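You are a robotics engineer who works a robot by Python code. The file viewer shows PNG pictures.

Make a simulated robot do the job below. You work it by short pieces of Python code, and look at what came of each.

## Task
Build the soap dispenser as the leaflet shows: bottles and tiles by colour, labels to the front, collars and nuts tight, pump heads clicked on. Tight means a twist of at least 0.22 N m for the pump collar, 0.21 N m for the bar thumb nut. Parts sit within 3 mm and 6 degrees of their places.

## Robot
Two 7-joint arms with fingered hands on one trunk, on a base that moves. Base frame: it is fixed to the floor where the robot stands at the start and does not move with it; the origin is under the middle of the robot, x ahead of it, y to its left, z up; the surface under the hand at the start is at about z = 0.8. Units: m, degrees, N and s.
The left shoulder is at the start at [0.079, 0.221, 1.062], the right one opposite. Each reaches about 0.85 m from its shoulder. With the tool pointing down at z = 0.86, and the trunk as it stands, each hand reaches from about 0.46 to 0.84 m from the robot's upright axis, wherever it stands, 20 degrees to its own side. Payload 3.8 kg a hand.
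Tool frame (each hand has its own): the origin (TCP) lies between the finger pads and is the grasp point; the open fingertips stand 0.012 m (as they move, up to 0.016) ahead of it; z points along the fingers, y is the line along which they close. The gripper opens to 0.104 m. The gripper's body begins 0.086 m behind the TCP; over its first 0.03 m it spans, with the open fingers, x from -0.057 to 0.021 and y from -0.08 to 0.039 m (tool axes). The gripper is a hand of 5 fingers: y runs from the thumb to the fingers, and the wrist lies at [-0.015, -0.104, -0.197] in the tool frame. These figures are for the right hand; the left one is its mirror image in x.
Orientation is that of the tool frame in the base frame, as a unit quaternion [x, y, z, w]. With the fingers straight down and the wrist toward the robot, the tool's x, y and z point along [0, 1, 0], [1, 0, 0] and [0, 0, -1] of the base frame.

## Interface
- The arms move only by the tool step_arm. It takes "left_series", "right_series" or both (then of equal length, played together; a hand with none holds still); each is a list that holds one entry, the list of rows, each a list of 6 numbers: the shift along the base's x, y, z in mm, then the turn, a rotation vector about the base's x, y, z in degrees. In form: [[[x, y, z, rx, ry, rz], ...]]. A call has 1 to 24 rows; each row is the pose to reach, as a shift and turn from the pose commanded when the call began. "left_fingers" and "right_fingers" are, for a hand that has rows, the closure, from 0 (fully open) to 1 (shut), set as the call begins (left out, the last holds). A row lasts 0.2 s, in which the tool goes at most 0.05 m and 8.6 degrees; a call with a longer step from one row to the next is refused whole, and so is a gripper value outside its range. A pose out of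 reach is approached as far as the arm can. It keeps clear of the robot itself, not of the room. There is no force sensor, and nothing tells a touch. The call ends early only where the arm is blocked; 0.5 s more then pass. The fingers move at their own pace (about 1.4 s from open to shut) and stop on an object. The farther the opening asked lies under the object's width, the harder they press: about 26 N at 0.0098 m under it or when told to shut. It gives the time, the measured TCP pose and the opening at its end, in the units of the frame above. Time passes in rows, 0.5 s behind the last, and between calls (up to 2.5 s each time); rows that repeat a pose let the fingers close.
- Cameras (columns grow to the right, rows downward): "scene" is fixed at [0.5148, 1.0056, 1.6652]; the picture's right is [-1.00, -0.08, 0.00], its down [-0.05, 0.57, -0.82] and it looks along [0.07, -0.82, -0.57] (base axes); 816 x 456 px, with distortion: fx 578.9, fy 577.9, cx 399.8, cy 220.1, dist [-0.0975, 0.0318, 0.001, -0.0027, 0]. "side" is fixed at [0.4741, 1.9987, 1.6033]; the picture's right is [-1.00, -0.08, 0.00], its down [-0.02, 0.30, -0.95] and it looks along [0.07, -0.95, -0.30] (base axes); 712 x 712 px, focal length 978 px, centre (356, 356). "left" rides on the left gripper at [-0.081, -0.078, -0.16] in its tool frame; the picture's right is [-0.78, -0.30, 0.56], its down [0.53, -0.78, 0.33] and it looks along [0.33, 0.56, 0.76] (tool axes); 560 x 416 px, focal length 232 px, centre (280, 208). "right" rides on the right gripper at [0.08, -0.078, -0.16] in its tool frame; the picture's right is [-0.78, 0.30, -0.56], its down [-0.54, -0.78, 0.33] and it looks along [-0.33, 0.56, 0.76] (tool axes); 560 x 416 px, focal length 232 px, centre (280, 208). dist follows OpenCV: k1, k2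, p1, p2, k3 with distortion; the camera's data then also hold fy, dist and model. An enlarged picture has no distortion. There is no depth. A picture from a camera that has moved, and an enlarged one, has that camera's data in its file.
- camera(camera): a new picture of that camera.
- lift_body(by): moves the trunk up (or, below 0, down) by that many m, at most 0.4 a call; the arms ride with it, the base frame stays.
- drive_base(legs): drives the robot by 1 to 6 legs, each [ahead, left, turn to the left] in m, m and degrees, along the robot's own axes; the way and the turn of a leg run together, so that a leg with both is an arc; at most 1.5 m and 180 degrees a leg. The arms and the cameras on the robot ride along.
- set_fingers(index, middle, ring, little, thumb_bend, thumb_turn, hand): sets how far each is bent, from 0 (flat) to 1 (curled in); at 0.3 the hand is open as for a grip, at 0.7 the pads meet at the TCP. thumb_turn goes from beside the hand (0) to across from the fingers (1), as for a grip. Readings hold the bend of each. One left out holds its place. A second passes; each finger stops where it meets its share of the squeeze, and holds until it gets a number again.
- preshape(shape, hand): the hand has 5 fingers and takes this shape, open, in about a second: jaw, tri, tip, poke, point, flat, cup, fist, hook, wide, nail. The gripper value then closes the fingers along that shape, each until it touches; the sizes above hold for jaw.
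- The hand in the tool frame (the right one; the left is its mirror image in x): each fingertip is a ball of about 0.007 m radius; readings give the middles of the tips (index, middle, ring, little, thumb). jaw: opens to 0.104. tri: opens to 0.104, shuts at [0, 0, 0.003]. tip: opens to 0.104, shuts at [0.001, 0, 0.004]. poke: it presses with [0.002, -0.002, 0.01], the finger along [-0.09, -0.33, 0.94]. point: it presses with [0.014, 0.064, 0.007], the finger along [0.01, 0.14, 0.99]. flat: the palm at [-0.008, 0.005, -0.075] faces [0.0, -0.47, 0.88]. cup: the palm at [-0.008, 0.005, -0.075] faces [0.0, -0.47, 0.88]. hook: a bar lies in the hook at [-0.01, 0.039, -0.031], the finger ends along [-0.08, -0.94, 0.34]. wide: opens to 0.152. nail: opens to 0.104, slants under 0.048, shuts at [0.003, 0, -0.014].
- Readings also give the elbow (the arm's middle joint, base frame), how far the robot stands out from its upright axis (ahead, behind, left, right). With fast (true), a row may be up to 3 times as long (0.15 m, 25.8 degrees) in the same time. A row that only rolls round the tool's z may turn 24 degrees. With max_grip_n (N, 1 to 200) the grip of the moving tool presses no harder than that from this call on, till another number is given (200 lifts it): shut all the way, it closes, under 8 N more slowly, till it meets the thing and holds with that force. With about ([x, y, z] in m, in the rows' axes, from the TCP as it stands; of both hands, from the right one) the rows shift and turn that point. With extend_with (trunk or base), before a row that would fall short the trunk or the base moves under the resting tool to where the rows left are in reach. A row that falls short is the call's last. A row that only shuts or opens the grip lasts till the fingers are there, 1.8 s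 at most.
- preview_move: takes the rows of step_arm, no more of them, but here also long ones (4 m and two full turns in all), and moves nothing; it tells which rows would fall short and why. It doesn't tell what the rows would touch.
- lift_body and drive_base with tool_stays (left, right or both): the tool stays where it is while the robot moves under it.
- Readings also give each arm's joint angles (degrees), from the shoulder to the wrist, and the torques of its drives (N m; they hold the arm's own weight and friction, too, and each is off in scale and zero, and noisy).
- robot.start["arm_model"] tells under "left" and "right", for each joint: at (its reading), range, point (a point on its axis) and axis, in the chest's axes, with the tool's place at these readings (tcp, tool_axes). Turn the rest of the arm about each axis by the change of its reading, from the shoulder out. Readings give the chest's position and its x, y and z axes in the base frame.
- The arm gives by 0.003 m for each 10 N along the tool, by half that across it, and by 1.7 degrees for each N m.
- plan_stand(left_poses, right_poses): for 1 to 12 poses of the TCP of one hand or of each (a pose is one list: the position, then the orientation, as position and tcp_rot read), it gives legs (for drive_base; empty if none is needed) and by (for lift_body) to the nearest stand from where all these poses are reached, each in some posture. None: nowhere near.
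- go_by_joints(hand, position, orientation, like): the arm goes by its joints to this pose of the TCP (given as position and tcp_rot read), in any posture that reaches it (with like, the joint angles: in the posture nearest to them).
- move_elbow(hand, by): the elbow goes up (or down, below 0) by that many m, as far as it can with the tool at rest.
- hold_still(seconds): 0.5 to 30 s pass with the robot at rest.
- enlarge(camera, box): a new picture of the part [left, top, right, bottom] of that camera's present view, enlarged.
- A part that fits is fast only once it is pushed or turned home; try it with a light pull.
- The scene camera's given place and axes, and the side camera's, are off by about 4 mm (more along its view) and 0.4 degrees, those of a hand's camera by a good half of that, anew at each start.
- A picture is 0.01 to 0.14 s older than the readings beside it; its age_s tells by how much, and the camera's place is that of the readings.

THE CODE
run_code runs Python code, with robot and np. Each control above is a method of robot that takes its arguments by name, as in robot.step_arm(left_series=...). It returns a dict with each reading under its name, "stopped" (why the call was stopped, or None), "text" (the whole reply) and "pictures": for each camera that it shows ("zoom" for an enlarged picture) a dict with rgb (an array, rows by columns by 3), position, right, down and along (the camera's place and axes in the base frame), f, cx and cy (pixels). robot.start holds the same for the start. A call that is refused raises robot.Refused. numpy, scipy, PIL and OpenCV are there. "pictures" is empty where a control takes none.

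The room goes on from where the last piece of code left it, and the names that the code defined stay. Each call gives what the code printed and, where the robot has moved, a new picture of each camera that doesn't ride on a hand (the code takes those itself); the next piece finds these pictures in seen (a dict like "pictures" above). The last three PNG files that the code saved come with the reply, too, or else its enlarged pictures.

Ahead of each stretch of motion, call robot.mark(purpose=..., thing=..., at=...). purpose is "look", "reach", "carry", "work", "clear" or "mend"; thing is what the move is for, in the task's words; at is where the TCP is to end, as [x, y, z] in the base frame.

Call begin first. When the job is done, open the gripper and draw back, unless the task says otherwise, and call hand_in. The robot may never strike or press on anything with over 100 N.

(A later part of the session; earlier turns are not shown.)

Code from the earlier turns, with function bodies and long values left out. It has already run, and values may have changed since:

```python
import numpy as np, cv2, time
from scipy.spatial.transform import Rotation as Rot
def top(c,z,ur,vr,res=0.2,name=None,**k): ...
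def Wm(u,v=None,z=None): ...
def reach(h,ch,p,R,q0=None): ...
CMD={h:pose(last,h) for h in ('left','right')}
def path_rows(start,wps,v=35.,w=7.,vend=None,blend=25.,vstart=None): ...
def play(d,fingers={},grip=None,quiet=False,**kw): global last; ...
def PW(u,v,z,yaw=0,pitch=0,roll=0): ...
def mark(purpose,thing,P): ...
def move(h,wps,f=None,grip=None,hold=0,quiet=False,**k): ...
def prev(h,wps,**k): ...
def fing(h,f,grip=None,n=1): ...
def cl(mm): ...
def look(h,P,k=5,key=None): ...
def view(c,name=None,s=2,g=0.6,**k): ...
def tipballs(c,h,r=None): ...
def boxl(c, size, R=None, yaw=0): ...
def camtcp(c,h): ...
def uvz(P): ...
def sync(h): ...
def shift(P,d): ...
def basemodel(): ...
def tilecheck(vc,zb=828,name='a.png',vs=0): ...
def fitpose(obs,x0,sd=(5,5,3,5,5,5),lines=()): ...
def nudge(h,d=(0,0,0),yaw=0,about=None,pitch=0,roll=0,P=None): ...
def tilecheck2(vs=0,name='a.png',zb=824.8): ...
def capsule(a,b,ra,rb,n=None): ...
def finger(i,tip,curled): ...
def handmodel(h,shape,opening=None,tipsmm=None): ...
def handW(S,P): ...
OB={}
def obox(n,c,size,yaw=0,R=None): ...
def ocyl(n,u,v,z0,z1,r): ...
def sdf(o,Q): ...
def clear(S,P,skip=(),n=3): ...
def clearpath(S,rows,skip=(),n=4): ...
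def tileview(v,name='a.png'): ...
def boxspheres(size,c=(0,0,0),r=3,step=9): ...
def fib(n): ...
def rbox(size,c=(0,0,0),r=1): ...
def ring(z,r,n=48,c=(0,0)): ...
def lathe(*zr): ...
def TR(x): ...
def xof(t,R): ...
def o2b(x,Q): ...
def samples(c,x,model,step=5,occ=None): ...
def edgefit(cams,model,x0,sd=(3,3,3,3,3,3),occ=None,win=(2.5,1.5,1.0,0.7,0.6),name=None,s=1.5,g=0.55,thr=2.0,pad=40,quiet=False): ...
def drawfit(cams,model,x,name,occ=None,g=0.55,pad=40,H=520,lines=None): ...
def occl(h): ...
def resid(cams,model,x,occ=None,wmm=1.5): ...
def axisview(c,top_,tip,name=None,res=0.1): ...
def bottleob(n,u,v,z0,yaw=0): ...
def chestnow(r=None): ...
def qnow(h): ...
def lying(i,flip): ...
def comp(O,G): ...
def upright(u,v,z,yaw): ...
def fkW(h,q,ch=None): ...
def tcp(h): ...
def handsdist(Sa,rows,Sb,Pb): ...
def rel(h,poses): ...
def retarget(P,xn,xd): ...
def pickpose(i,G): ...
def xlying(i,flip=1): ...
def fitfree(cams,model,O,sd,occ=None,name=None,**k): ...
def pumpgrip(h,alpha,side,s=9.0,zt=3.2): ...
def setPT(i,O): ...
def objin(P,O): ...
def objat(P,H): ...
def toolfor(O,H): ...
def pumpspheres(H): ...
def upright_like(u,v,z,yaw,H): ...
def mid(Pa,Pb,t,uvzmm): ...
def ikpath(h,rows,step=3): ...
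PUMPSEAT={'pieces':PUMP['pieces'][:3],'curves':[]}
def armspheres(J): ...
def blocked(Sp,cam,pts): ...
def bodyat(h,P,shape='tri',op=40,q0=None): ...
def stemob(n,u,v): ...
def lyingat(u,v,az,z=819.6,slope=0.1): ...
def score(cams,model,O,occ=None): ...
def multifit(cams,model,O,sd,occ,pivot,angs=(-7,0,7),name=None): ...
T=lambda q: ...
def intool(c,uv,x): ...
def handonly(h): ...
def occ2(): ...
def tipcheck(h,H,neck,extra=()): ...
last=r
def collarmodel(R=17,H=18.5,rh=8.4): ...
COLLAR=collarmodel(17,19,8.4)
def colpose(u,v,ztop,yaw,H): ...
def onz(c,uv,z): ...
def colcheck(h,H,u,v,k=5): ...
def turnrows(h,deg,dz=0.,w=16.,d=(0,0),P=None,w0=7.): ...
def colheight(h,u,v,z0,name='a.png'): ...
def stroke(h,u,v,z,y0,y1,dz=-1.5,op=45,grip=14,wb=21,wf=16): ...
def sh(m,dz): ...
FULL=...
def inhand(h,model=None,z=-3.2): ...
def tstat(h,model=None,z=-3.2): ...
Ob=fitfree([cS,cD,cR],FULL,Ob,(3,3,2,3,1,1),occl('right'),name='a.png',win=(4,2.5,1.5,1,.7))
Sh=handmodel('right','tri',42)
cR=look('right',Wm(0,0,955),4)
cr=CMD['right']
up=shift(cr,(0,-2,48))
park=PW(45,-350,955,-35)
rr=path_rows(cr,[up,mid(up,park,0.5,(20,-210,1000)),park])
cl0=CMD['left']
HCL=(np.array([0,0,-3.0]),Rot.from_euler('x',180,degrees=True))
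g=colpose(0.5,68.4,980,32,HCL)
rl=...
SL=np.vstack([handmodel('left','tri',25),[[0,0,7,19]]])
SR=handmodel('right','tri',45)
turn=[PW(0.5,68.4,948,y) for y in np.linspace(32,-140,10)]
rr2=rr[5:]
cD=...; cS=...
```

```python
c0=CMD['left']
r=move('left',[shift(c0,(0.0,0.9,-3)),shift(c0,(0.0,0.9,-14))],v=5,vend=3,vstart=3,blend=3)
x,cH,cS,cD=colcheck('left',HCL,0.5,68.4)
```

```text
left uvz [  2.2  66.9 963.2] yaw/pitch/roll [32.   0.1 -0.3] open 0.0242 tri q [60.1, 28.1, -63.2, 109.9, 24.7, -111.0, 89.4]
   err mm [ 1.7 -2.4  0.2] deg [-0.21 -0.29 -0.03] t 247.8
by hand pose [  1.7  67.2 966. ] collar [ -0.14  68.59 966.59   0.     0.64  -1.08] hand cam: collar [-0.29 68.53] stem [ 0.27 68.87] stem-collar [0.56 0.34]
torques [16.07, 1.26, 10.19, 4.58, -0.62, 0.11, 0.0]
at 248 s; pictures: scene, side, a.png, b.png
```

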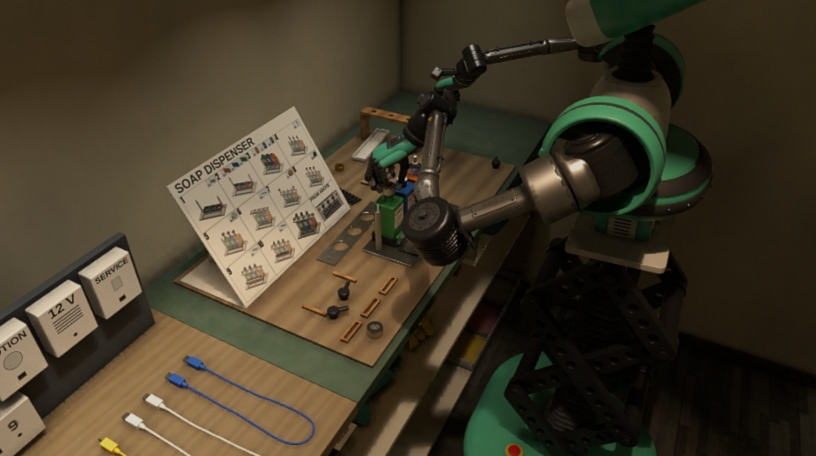

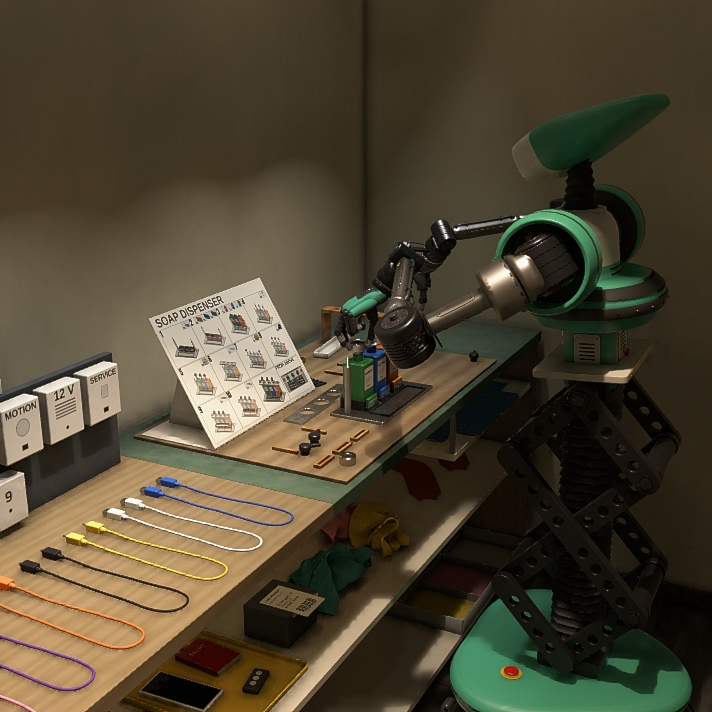

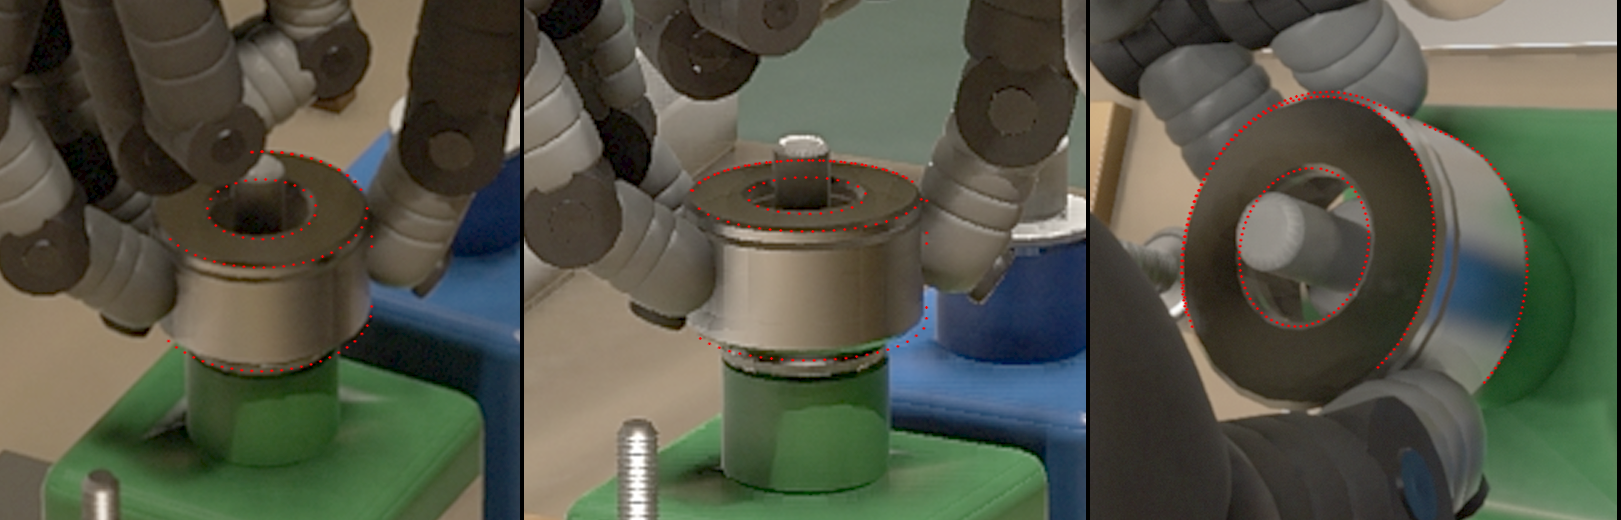

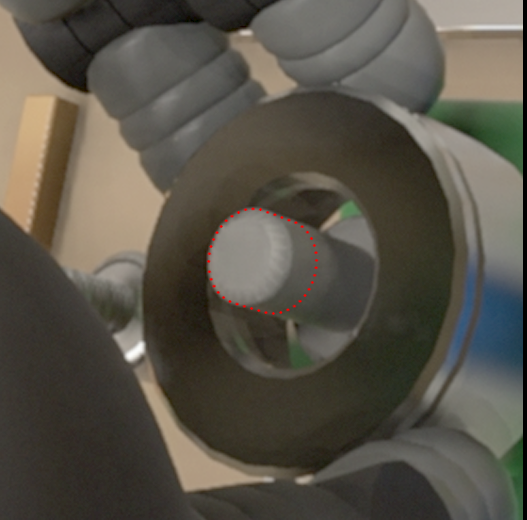

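```python
T0=np.array(last['left_joint torques'])
r=move('left',[shift(CMD['left'],(0.2,0.1,-11))],v=4,vend=2.5,vstart=3)
print(np.array(last['left_joint torques'])-T0)
x,cH,cS,cD=colcheck('left',HCL,0.5,68.4)
```

```text
left uvz [  2.6  68.4 953. ] yaw/pitch/roll [32.   0.1 -0.3] open 0.0249 tri q [59.2, 28.4, -63.7, 109.6, 23.9, -109.8, 89.6]
   err mm [ 1.9 -1.   1. ] deg [-0.21 -0.29 -0.03] t 249.1
[-1.62  0.46 -0.79 -1.11  0.09 -0.12 -0.02]
by hand pose [  2.7  68.4 956. ] collar [  1.35  68.74 957.44   0.    -0.37  -0.3 ] hand cam: collar [ 1.41 68.77] stem [ 1.79 69.66] stem-collar [0.38 0.89]
torques [14.45, 1.72, 9.4, 3.47, -0.53, -0.01, -0.02]
at 249 s; pictures: scene, side, a.png, b.png
```

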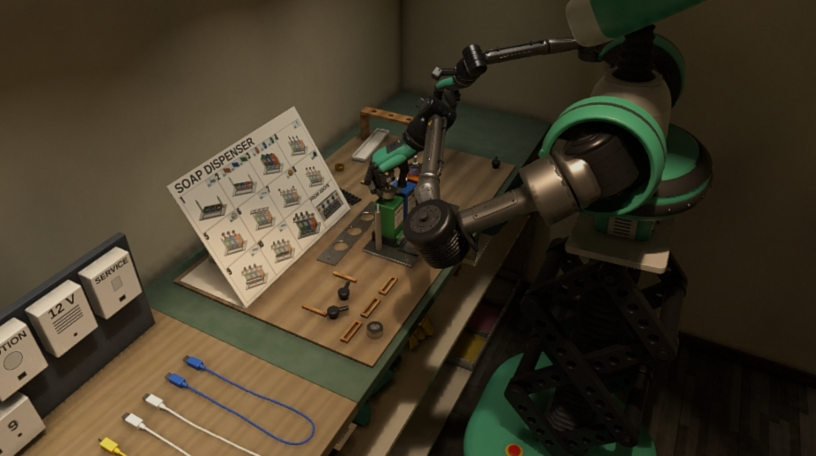

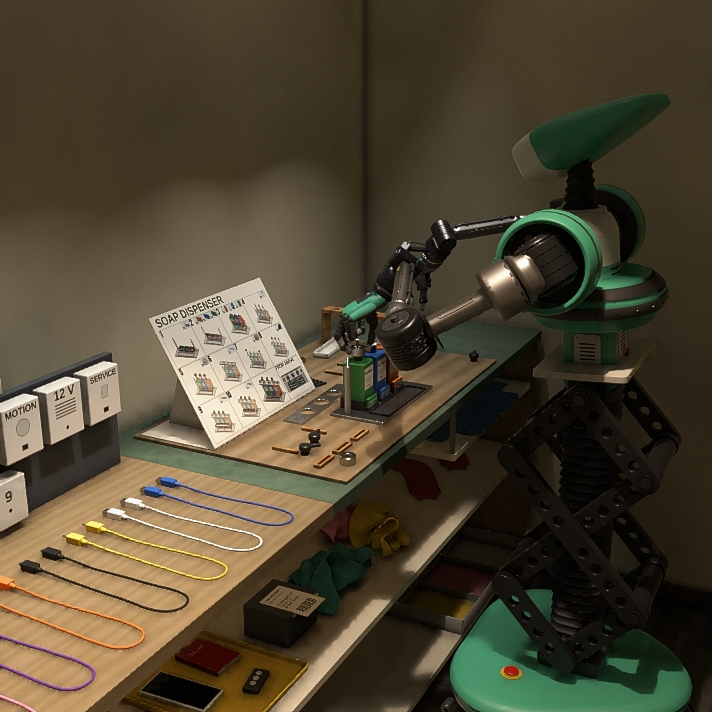

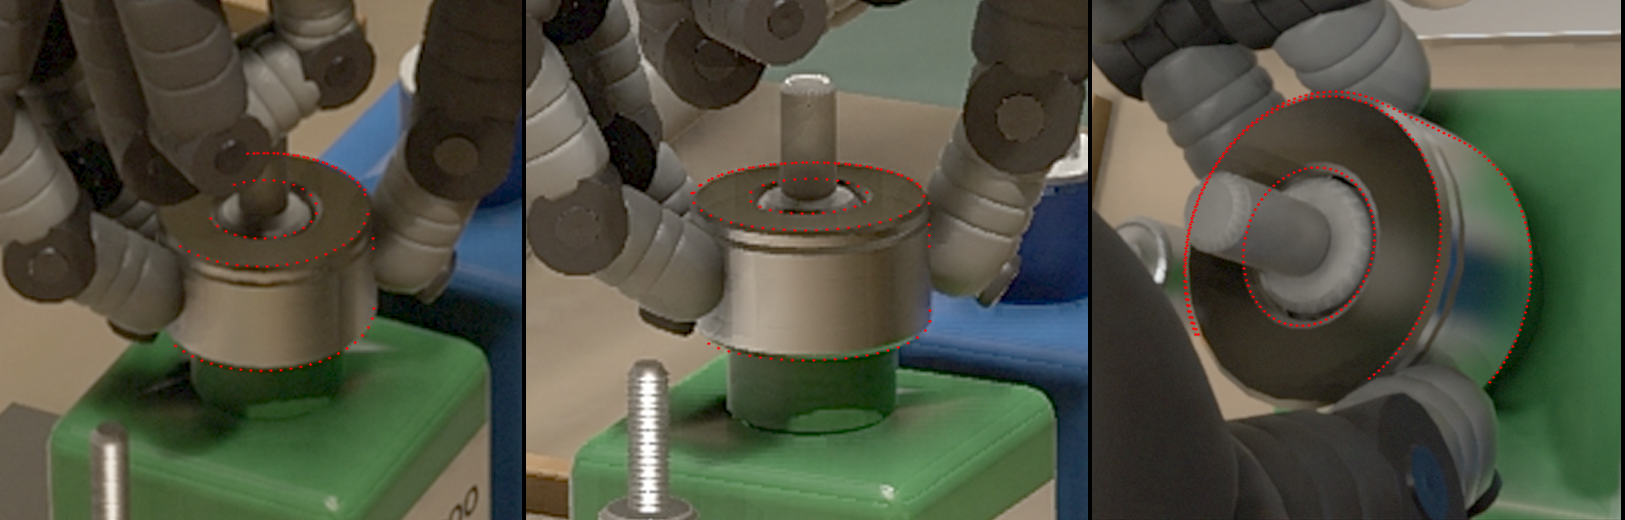

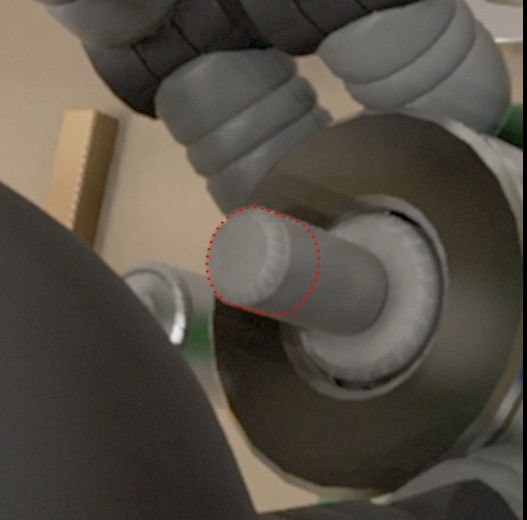

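```python
def stroke(h,u,v,z,y0,y1,dz=-1.45,op=45,grip=14,wb=21,wf=16,ask=19):
    c=uvz(CMD[h]); e=np.array([u,v,z])-c[:3]
    back=(y0-c[3])%360
    rows=[CMD[h]]+turnrows(h,back,e[2],w=wb,d=e[:2],w0=8)
    r=play({h:rows},{h:cl(op)},quiet=True)
    if r['stopped']: return r
    rows=[CMD[h]]*2+turnrows(h,y1-y0,dz,w=wf)
    return play({h:rows},{h:cl(ask)},grip=grip)
mark('work','pump collar',CMD['left'])
r=play({'left':turnrows('left',-172,-1.3,w=16,d=(-0.5,-0.7))})
x=colheight('left',0.5,68.4,956,name='a.png'); zc=x[2]
if zc<956.8 and not r['stopped']:
    r=stroke('left',0.2,68.6,zc-3.4,30,-142)
    x=colheight('left',0.5,68.4,zc-1.4,name='b.png'); zc=x[2]
```

```text
left uvz [  0.7  67.4 952.4] yaw/pitch/roll [-139.9    0.3   -0.4] open 0.0242 tri q [73.7, 23.1, -65.3, 63.8, 102.9, -103.4, -98.2]
   err mm [ 0.5 -1.3  1.7] deg [0.11 0.45 0.13] t 252.0
collar [  1.29  68.21 956.44   0.    -0.38   0.78] torques [19.66, 0.74, 8.31, 2.63, 0.09, 0.17, -0.16]
left uvz [  2.1  66.8 952.3] yaw/pitch/roll [-142.2    0.3   -0. ] open 0.027 tri q [75.0, 22.6, -67.1, 62.6, 104.0, -103.8, -100.5]
   err mm [ 1.9 -1.8  0.7] deg [-0.16  0.28 -0.16] t 259.6
collar [  0.01  65.85 955.33   0.     0.41   0.17] torques [20.12, 0.47, 8.61, 2.76, 0.2, 0.1, -0.11]
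at 260 s; pictures: scene, side, a.png, b.png
```

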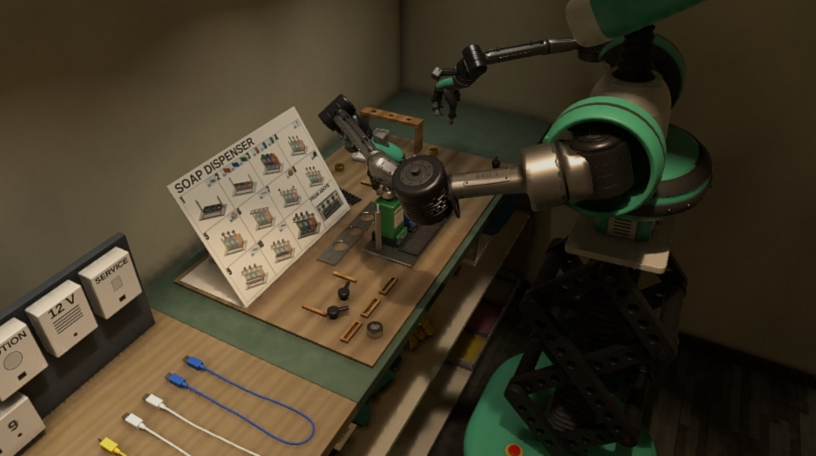

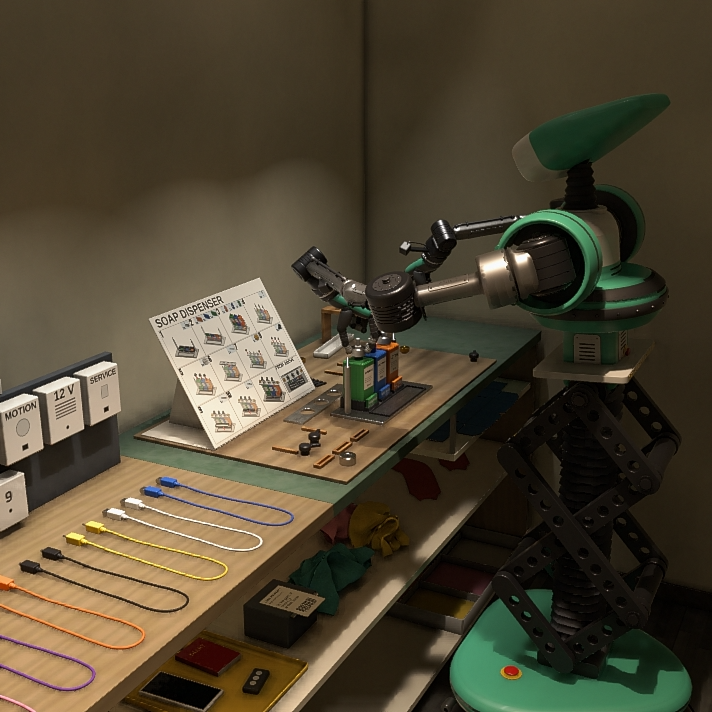

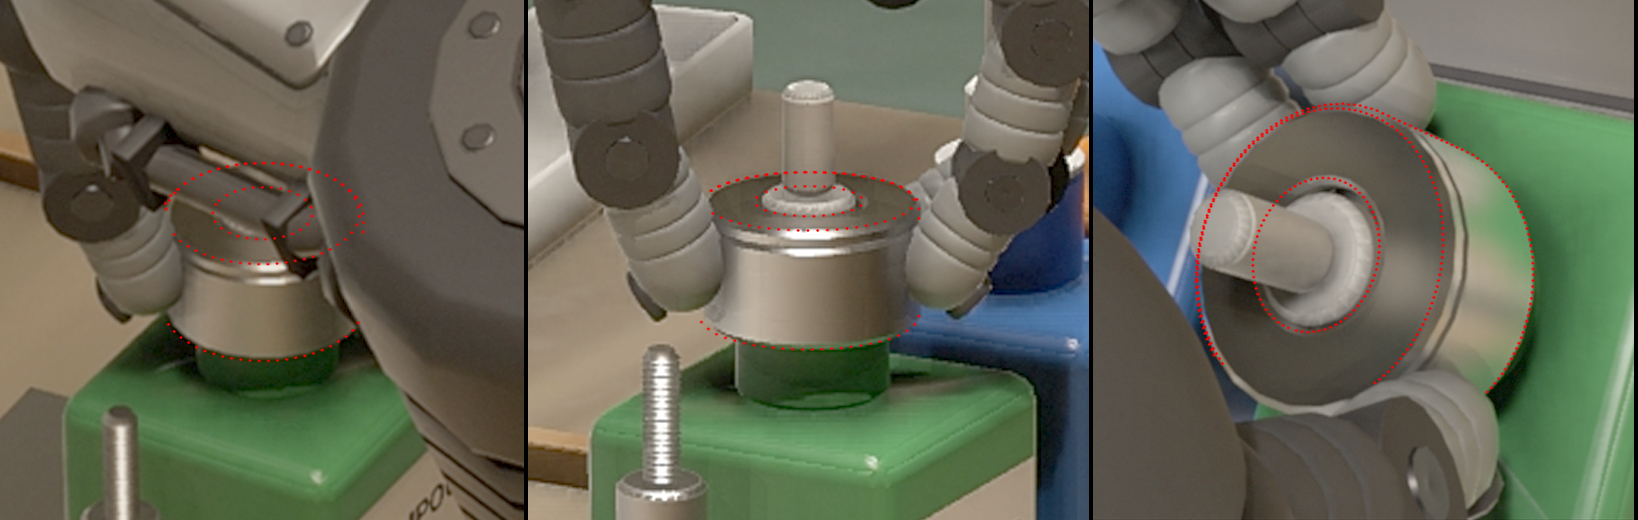

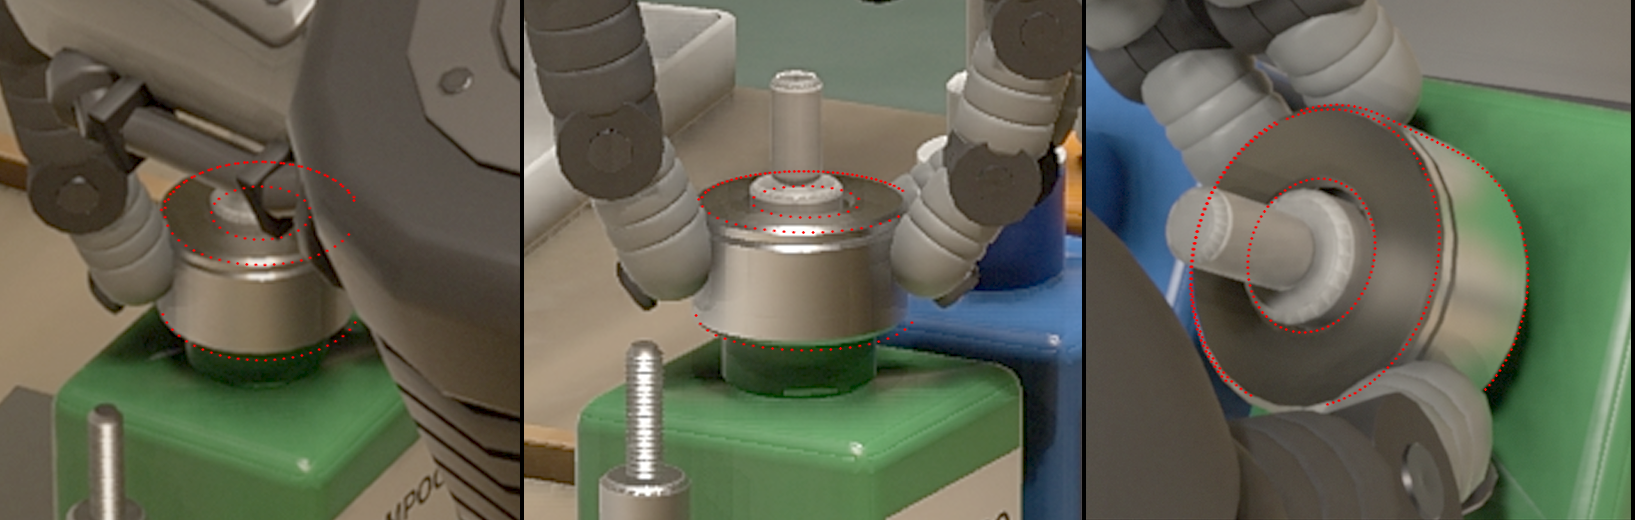

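```python
zc=954.9
for i in range(3):
    r=stroke('left',-0.3,69.3,zc-3.6,30,-142)
    x=colheight('left',0.3,68,zc-1.45,name='abc'[i]+'.png'); dzc=zc-x[2]; zc=0.5*(zc-1.43)+0.5*x[2]
    if last['left_joint torques'][6]<-0.27 or dzc<0.3 or r['stopped'] or last['left_opening']<0.022: break
```

```text
left uvz [ -0.8  67.4 951.1] yaw/pitch/roll [-142.2    0.4    0.2] open 0.027 tri q [74.6, 22.8, -67.0, 63.1, 103.8, -103.7, -100.6]
   err mm [-0.5 -1.9  1.2] deg [-0.41  0.23 -0.16] t 267.4
collar [ -0.69  67.97 953.64   0.     0.25  -0.38] torques [20.98, 0.64, 9.3, 3.25, 0.33, -0.1, 0.0]
left uvz [  1.7  68.5 947.6] yaw/pitch/roll [-141.7    0.1   -0.1] open 0.0275 tri q [75.7, 23.3, -69.5, 63.1, 105.4, -102.3, -100.6]
   err mm [ 2.  -0.8 -0.9] deg [0.03 0.11 0.25] t 275.1
collar [ -0.19  67.19 951.89   0.     0.07   0.77] torques [20.96, 0.76, 9.68, 2.58, 0.22, -0.02, -0.04]
left uvz [ -0.6  68.7 948.8] yaw/pitch/roll [-142.2    0.2    0.1] open 0.0263 tri q [76.0, 23.3, -70.1, 63.1, 106.0, -102.0, -101.1]
   err mm [-0.3 -0.6  1.8] deg [-0.22  0.06 -0.16] t 283.1
collar [  0.27  66.4  950.38   0.     0.64  -0.24] torques [20.74, 1.25, 10.06, 3.46, 0.37, 0.0, -0.02]
at 283 s; pictures: scene, side, a.png, b.png, c.png
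```

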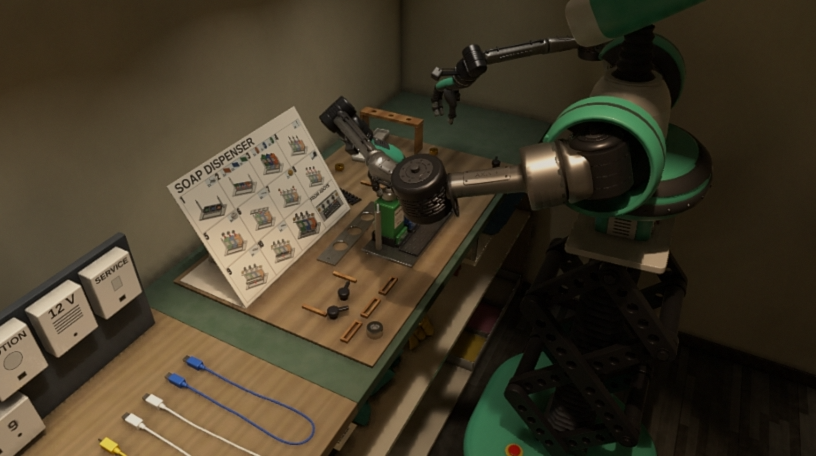

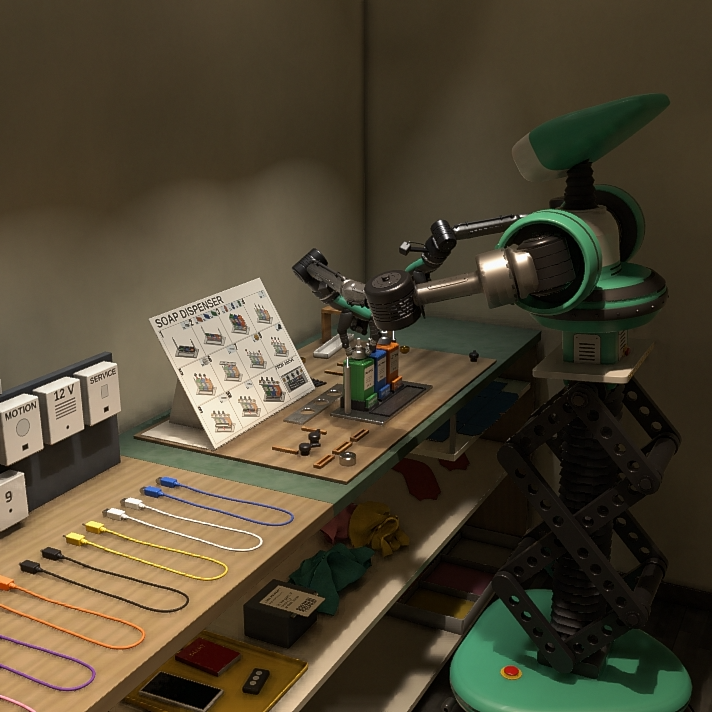

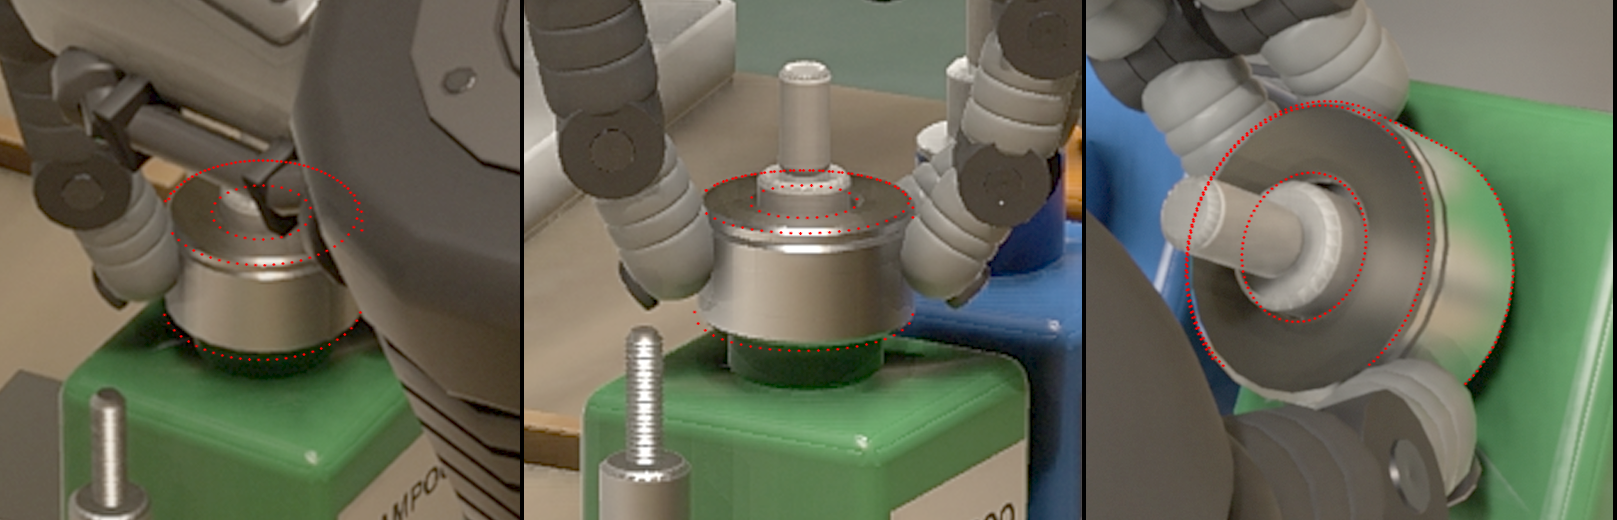

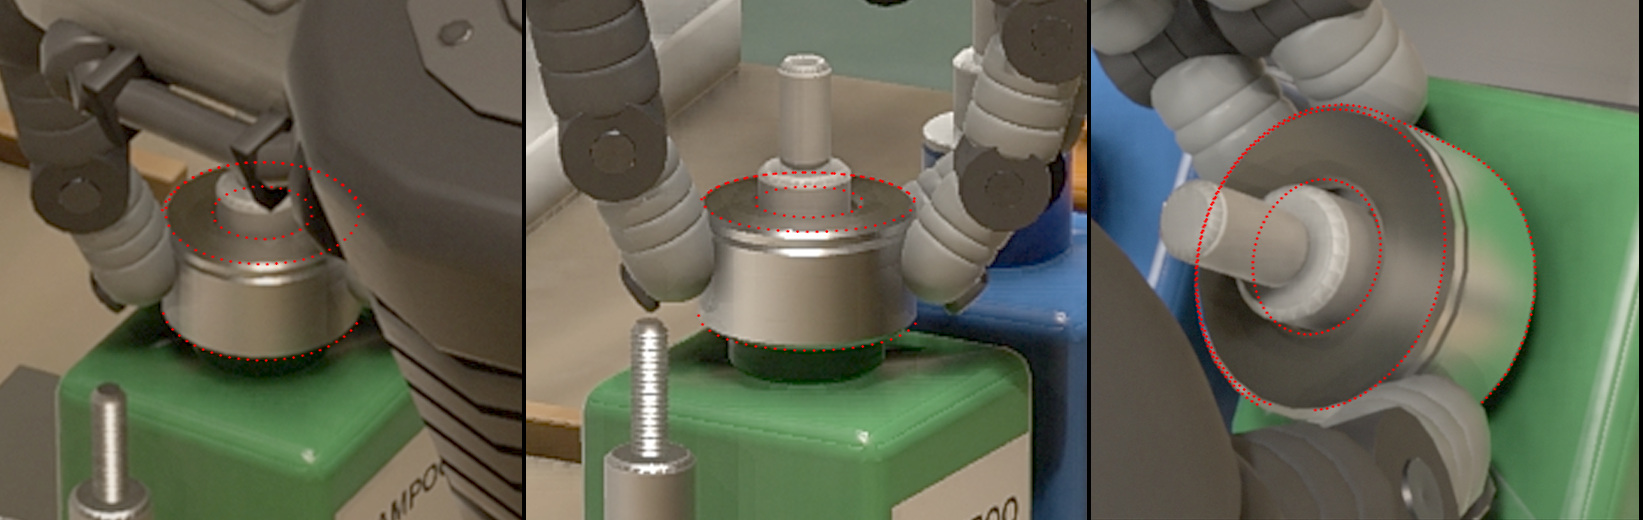

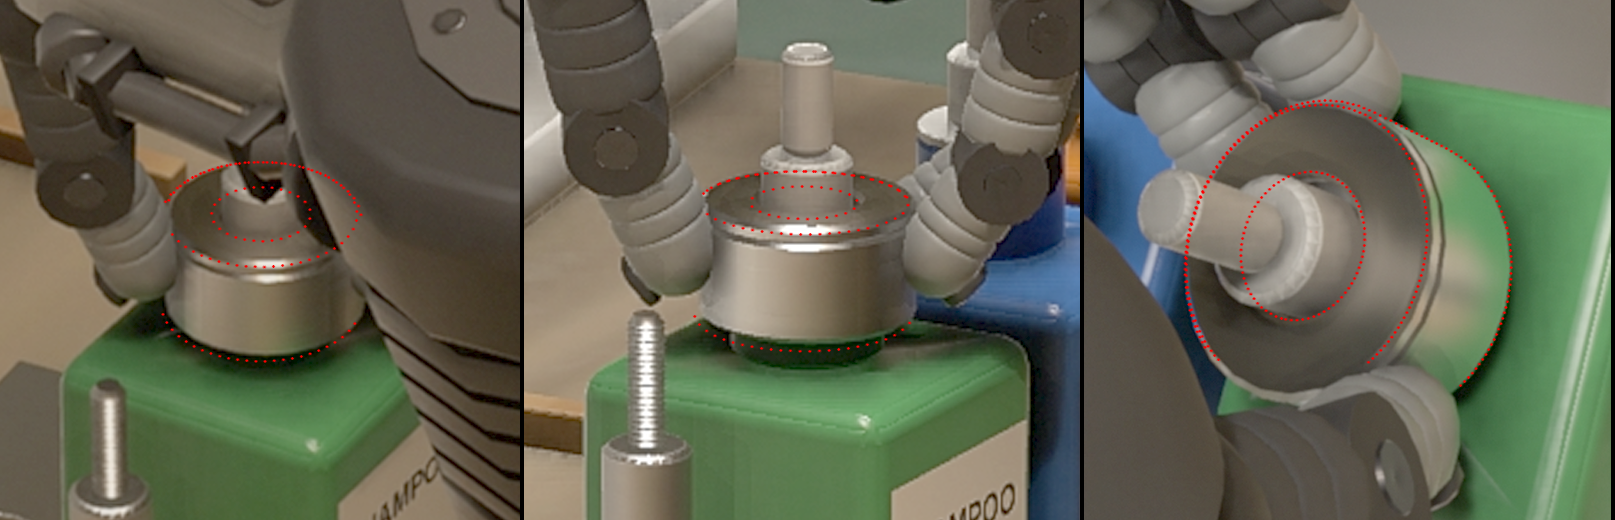

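```python
r=stroke('left',-0.3,69.8,946.2,30,-142)
x=colheight('left',0.3,68,948.9,name='a.png')
if last['left_joint torques'][6]>-0.25 and x[2]>948.2 and last['left_opening']>0.022:
    r=stroke('left',-0.3,69.6,944.7,25,-15,dz=-0.3,grip=22,wf=12,ask=20)
    t7,F,q=tstat('left')
    for i in range(4):
        if t7<-0.2 or abs(F[4][0])>3 or abs(q[0])>3: break
        r=play({'left':turnrows('left',-10,-0.08,w=6,w0=5)},quiet=True); t7,F,q=tstat('left')
```

```text
left uvz [  0.8  68.4 945.9] yaw/pitch/roll [-142.     0.4    0. ] open 0.0282 tri q [76.3, 23.3, -71.0, 62.5, 106.6, -101.6, -101.6]
   err mm [ 1.1 -1.4  1.1] deg [-0.27  0.31 -0.  ] t 291.0
collar [ -0.65  67.41 949.35   0.    -0.28   0.5 ] torques [20.48, 0.76, 10.18, 2.78, 0.35, 0.0, -0.03]
left uvz [ -0.7  68.  944.1] yaw/pitch/roll [-15.2   0.3  -0.2] open 0.0262 tri q [68.5, 47.7, -74.7, 116.4, 43.1, -70.6, 54.9]
   err mm [-0.4 -1.6 -0.3] deg [-0.23 -0.26 -0.22] t 297.1
yaw -15.0 (-15.2) T567 [-0.49, 0.48, 0.0] T1 14.93 idx [-8.8 20.7  4.1] mid [ 8.8 20.2  3. ] thumb [ -0.3 -20.1   1.9] open 26.2 part [-0.1  1.8 -3.3]
yaw -25.0 (-24.8) T567 [-0.42, 0.63, -0.08] T1 16.52 idx [-8.8 20.7  4.1] mid [ 8.8 20.2  3. ] thumb [ -0.3 -20.1   1.9] open 26.2 part [-0.1  1.7 -3.3]
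yaw -35.0 (-34.8) T567 [-0.3, 0.67, -0.1] T1 16.74 idx [-8.8 20.7  4.1] mid [ 8.8 20.2  3. ] thumb [ -0.3 -20.1   1.9] open 26.2 part [-0.2  1.7 -3.5]
yaw -45.0 (-45.1) T567 [-0.2, 0.66, -0.09] T1 16.73 idx [-8.8 20.7  4.1] mid [ 8.8 20.2  3. ] thumb [ -0.3 -20.1   1.9] open 26.2 part [-0.5  1.6 -3.6]
yaw -55.0 (-54.9) T567 [-0.07, 0.69, -0.21] T1 15.64 idx [-8.8 20.7  4.1] mid [ 8.8 20.2  3. ] thumb [ -1.1 -20.5   3.2] open 26.5 part [-0.6  1.4 -3.8]
at 300 s; pictures: scene, side, a.png, c.png
```

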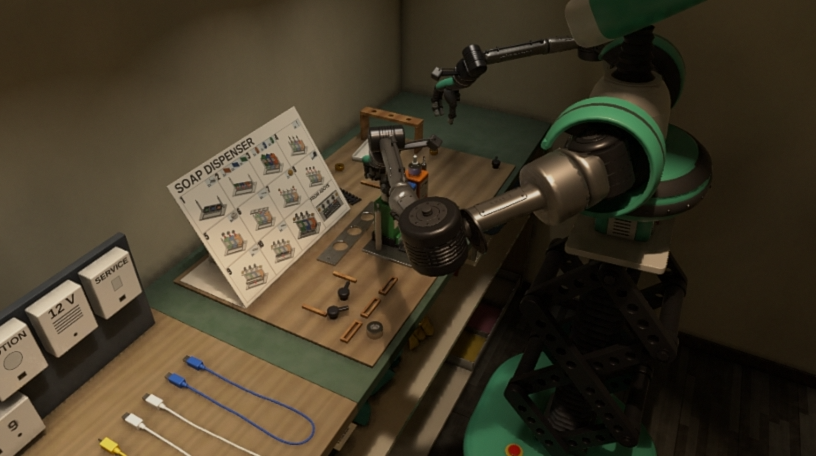

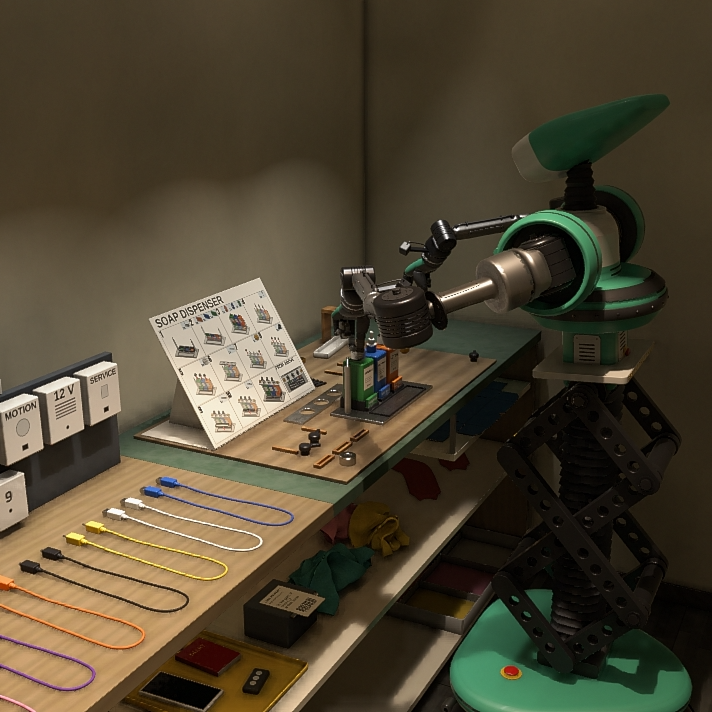

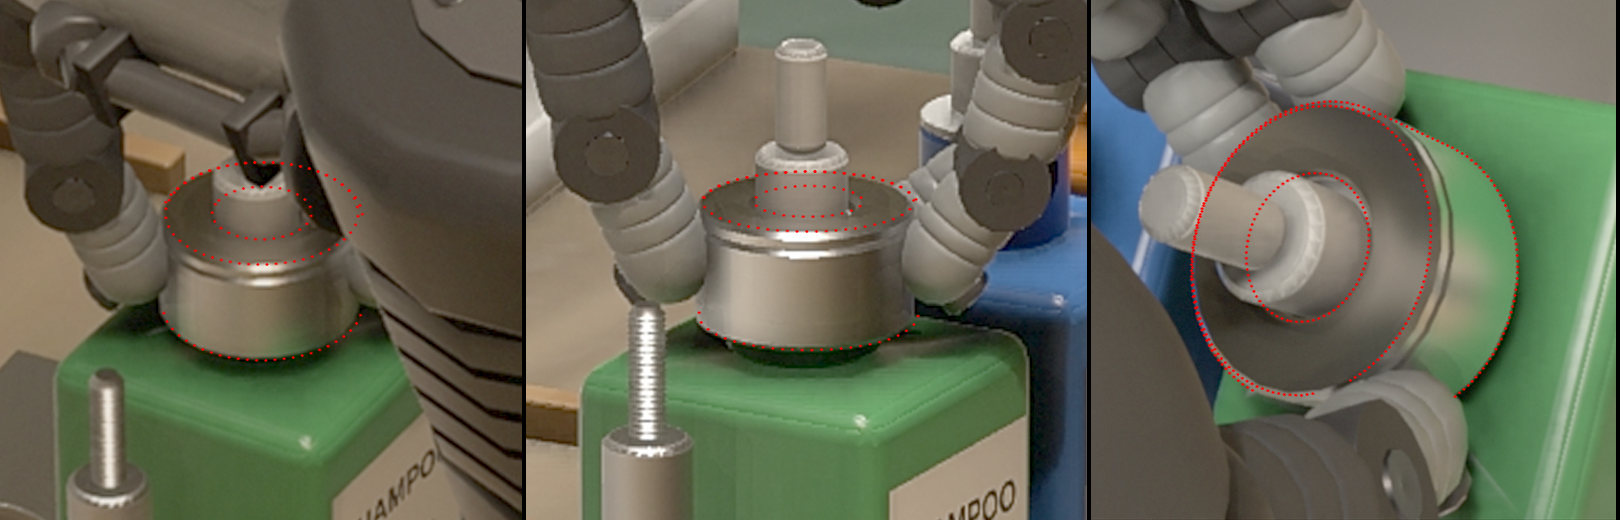

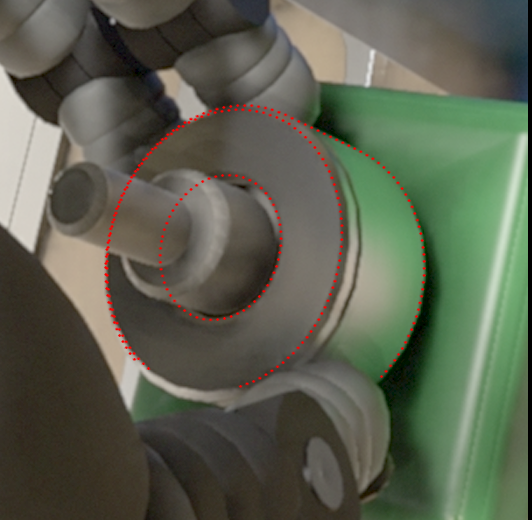

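```python
for i in range(6):
    if t7<-0.33 or abs(F[4][0])>5.5 or abs(q[0])>3: break
    r=play({'left':[nudge('left',yaw=-5)]},quiet=True); t7,F,q=tstat('left')
```

```text
yaw -60.0 (-59.4) T567 [0.04, 0.74, -0.22] T1 16.32 idx [-8.8 20.7  4.1] mid [ 8.8 20.2  3. ] thumb [ -2.1 -19.6   3.4] open 26.4 part [-1.   1.3 -3.5]
yaw -65.0 (-64.4) T567 [0.07, 0.45, -0.22] T1 15.56 idx [-8.8 20.7  4.1] mid [ 9.  18.6  2.8] thumb [ -2.1 -19.6   3.4] open 26.5 part [-0.8  1.2 -3.8]
yaw -70.0 (-69.5) T567 [0.12, 0.45, -0.32] T1 15.32 idx [-8.8 20.7  4.1] mid [10.  19.   2.4] thumb [ -2.1 -19.6   3.4] open 26.5 part [-0.5  1.2 -3.7]
yaw -75.0 (-74.3) T567 [0.24, 0.31, -0.41] T1 16.08 idx [-8.8 21.4  3.8] mid [10.  19.   2.4] thumb [ -2.5 -20.6   2.7] open 26.4 part [-0.5  1.2 -3.3]
at 304 s; pictures: scene, side, c.png
```

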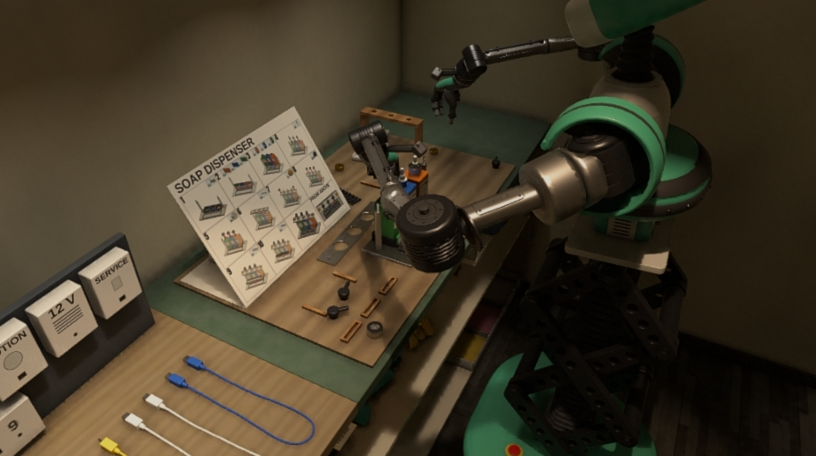

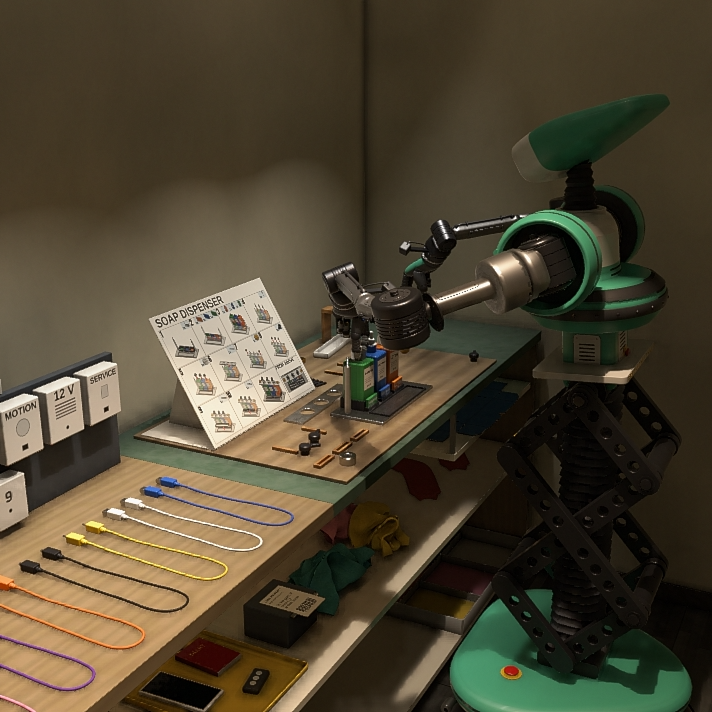

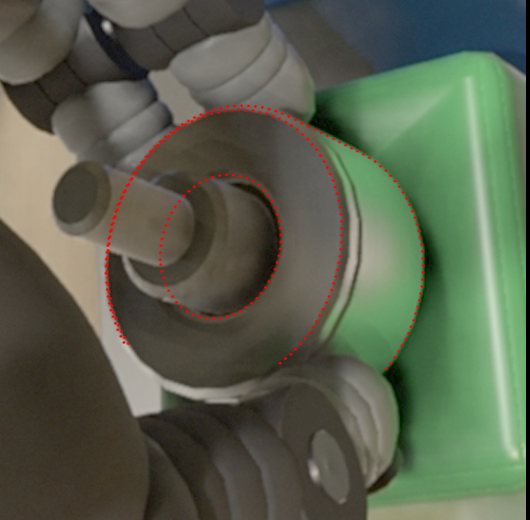

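```python
mark('clear','pump collar',shift(CMD['left'],(0,0,50)))
r=play({'left':[nudge('left',yaw=4),nudge('left',yaw=9)]},quiet=True)
r=fing('left',cl(45)); print(last['left_joint torques'])
cS=look('scene',Wm(0,68,905),5); cL=look('left',Wm(0,68,930),3); cD=look('side',Wm(0,68,905),6)
Og=fitfree([cD,cL],FULL,(np.array([0,68.4,947.7]),Rot.from_euler('z',-3,degrees=True)),(3,3,2,3,1,1),occl('left'),name='a.png',win=(4,2.5,1.5,1,.7)); print(Og[1].as_rotvec(degrees=True))
cS=look('scene',Wm(-60,330,815),4)
top(cS,815,(-170,60),(220,440),0.25,'b.png',grid=20)
xB=edgefit([look('scene',Wm(-122.8,354.8,820),6),look('side',Wm(-122.8,354.8,820),6)],COLLAR,(-122.8,354.8,826.1,0,0,0),(3,3,.3,.001,.001,.001),None,name='c.png')
```

```text
left uvz [ -0.2  68.9 943.7] yaw/pitch/roll [-65.9   0.2  -0.2] open 0.0452 tri q [70.6, 49.4, -73.0, 102.2, 86.5, -56.3, -18.9]
   err mm [ 0.1 -0.7 -0.4] deg [-0.3   0.12  0.1 ] t 306.2
[16.76, 1.98, 12.53, 2.57, 0.04, 0.59, -0.03]
fit [  0.26  67.53 947.37] axis [ 0.0117 -0.0103  0.9999] moved [ 0.26 -0.87 -0.33  0.03 -0.67  0.59]
[ 0.5701  0.6856 -2.97  ]
fit [-122.34  355.12  826.58    0.      0.      0.  ] sd [0.08 0.11 0.09 0.   0.   0.  ] n [240, 211]
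at 306 s; pictures: scene, side, a.png, b.png, c.png
```

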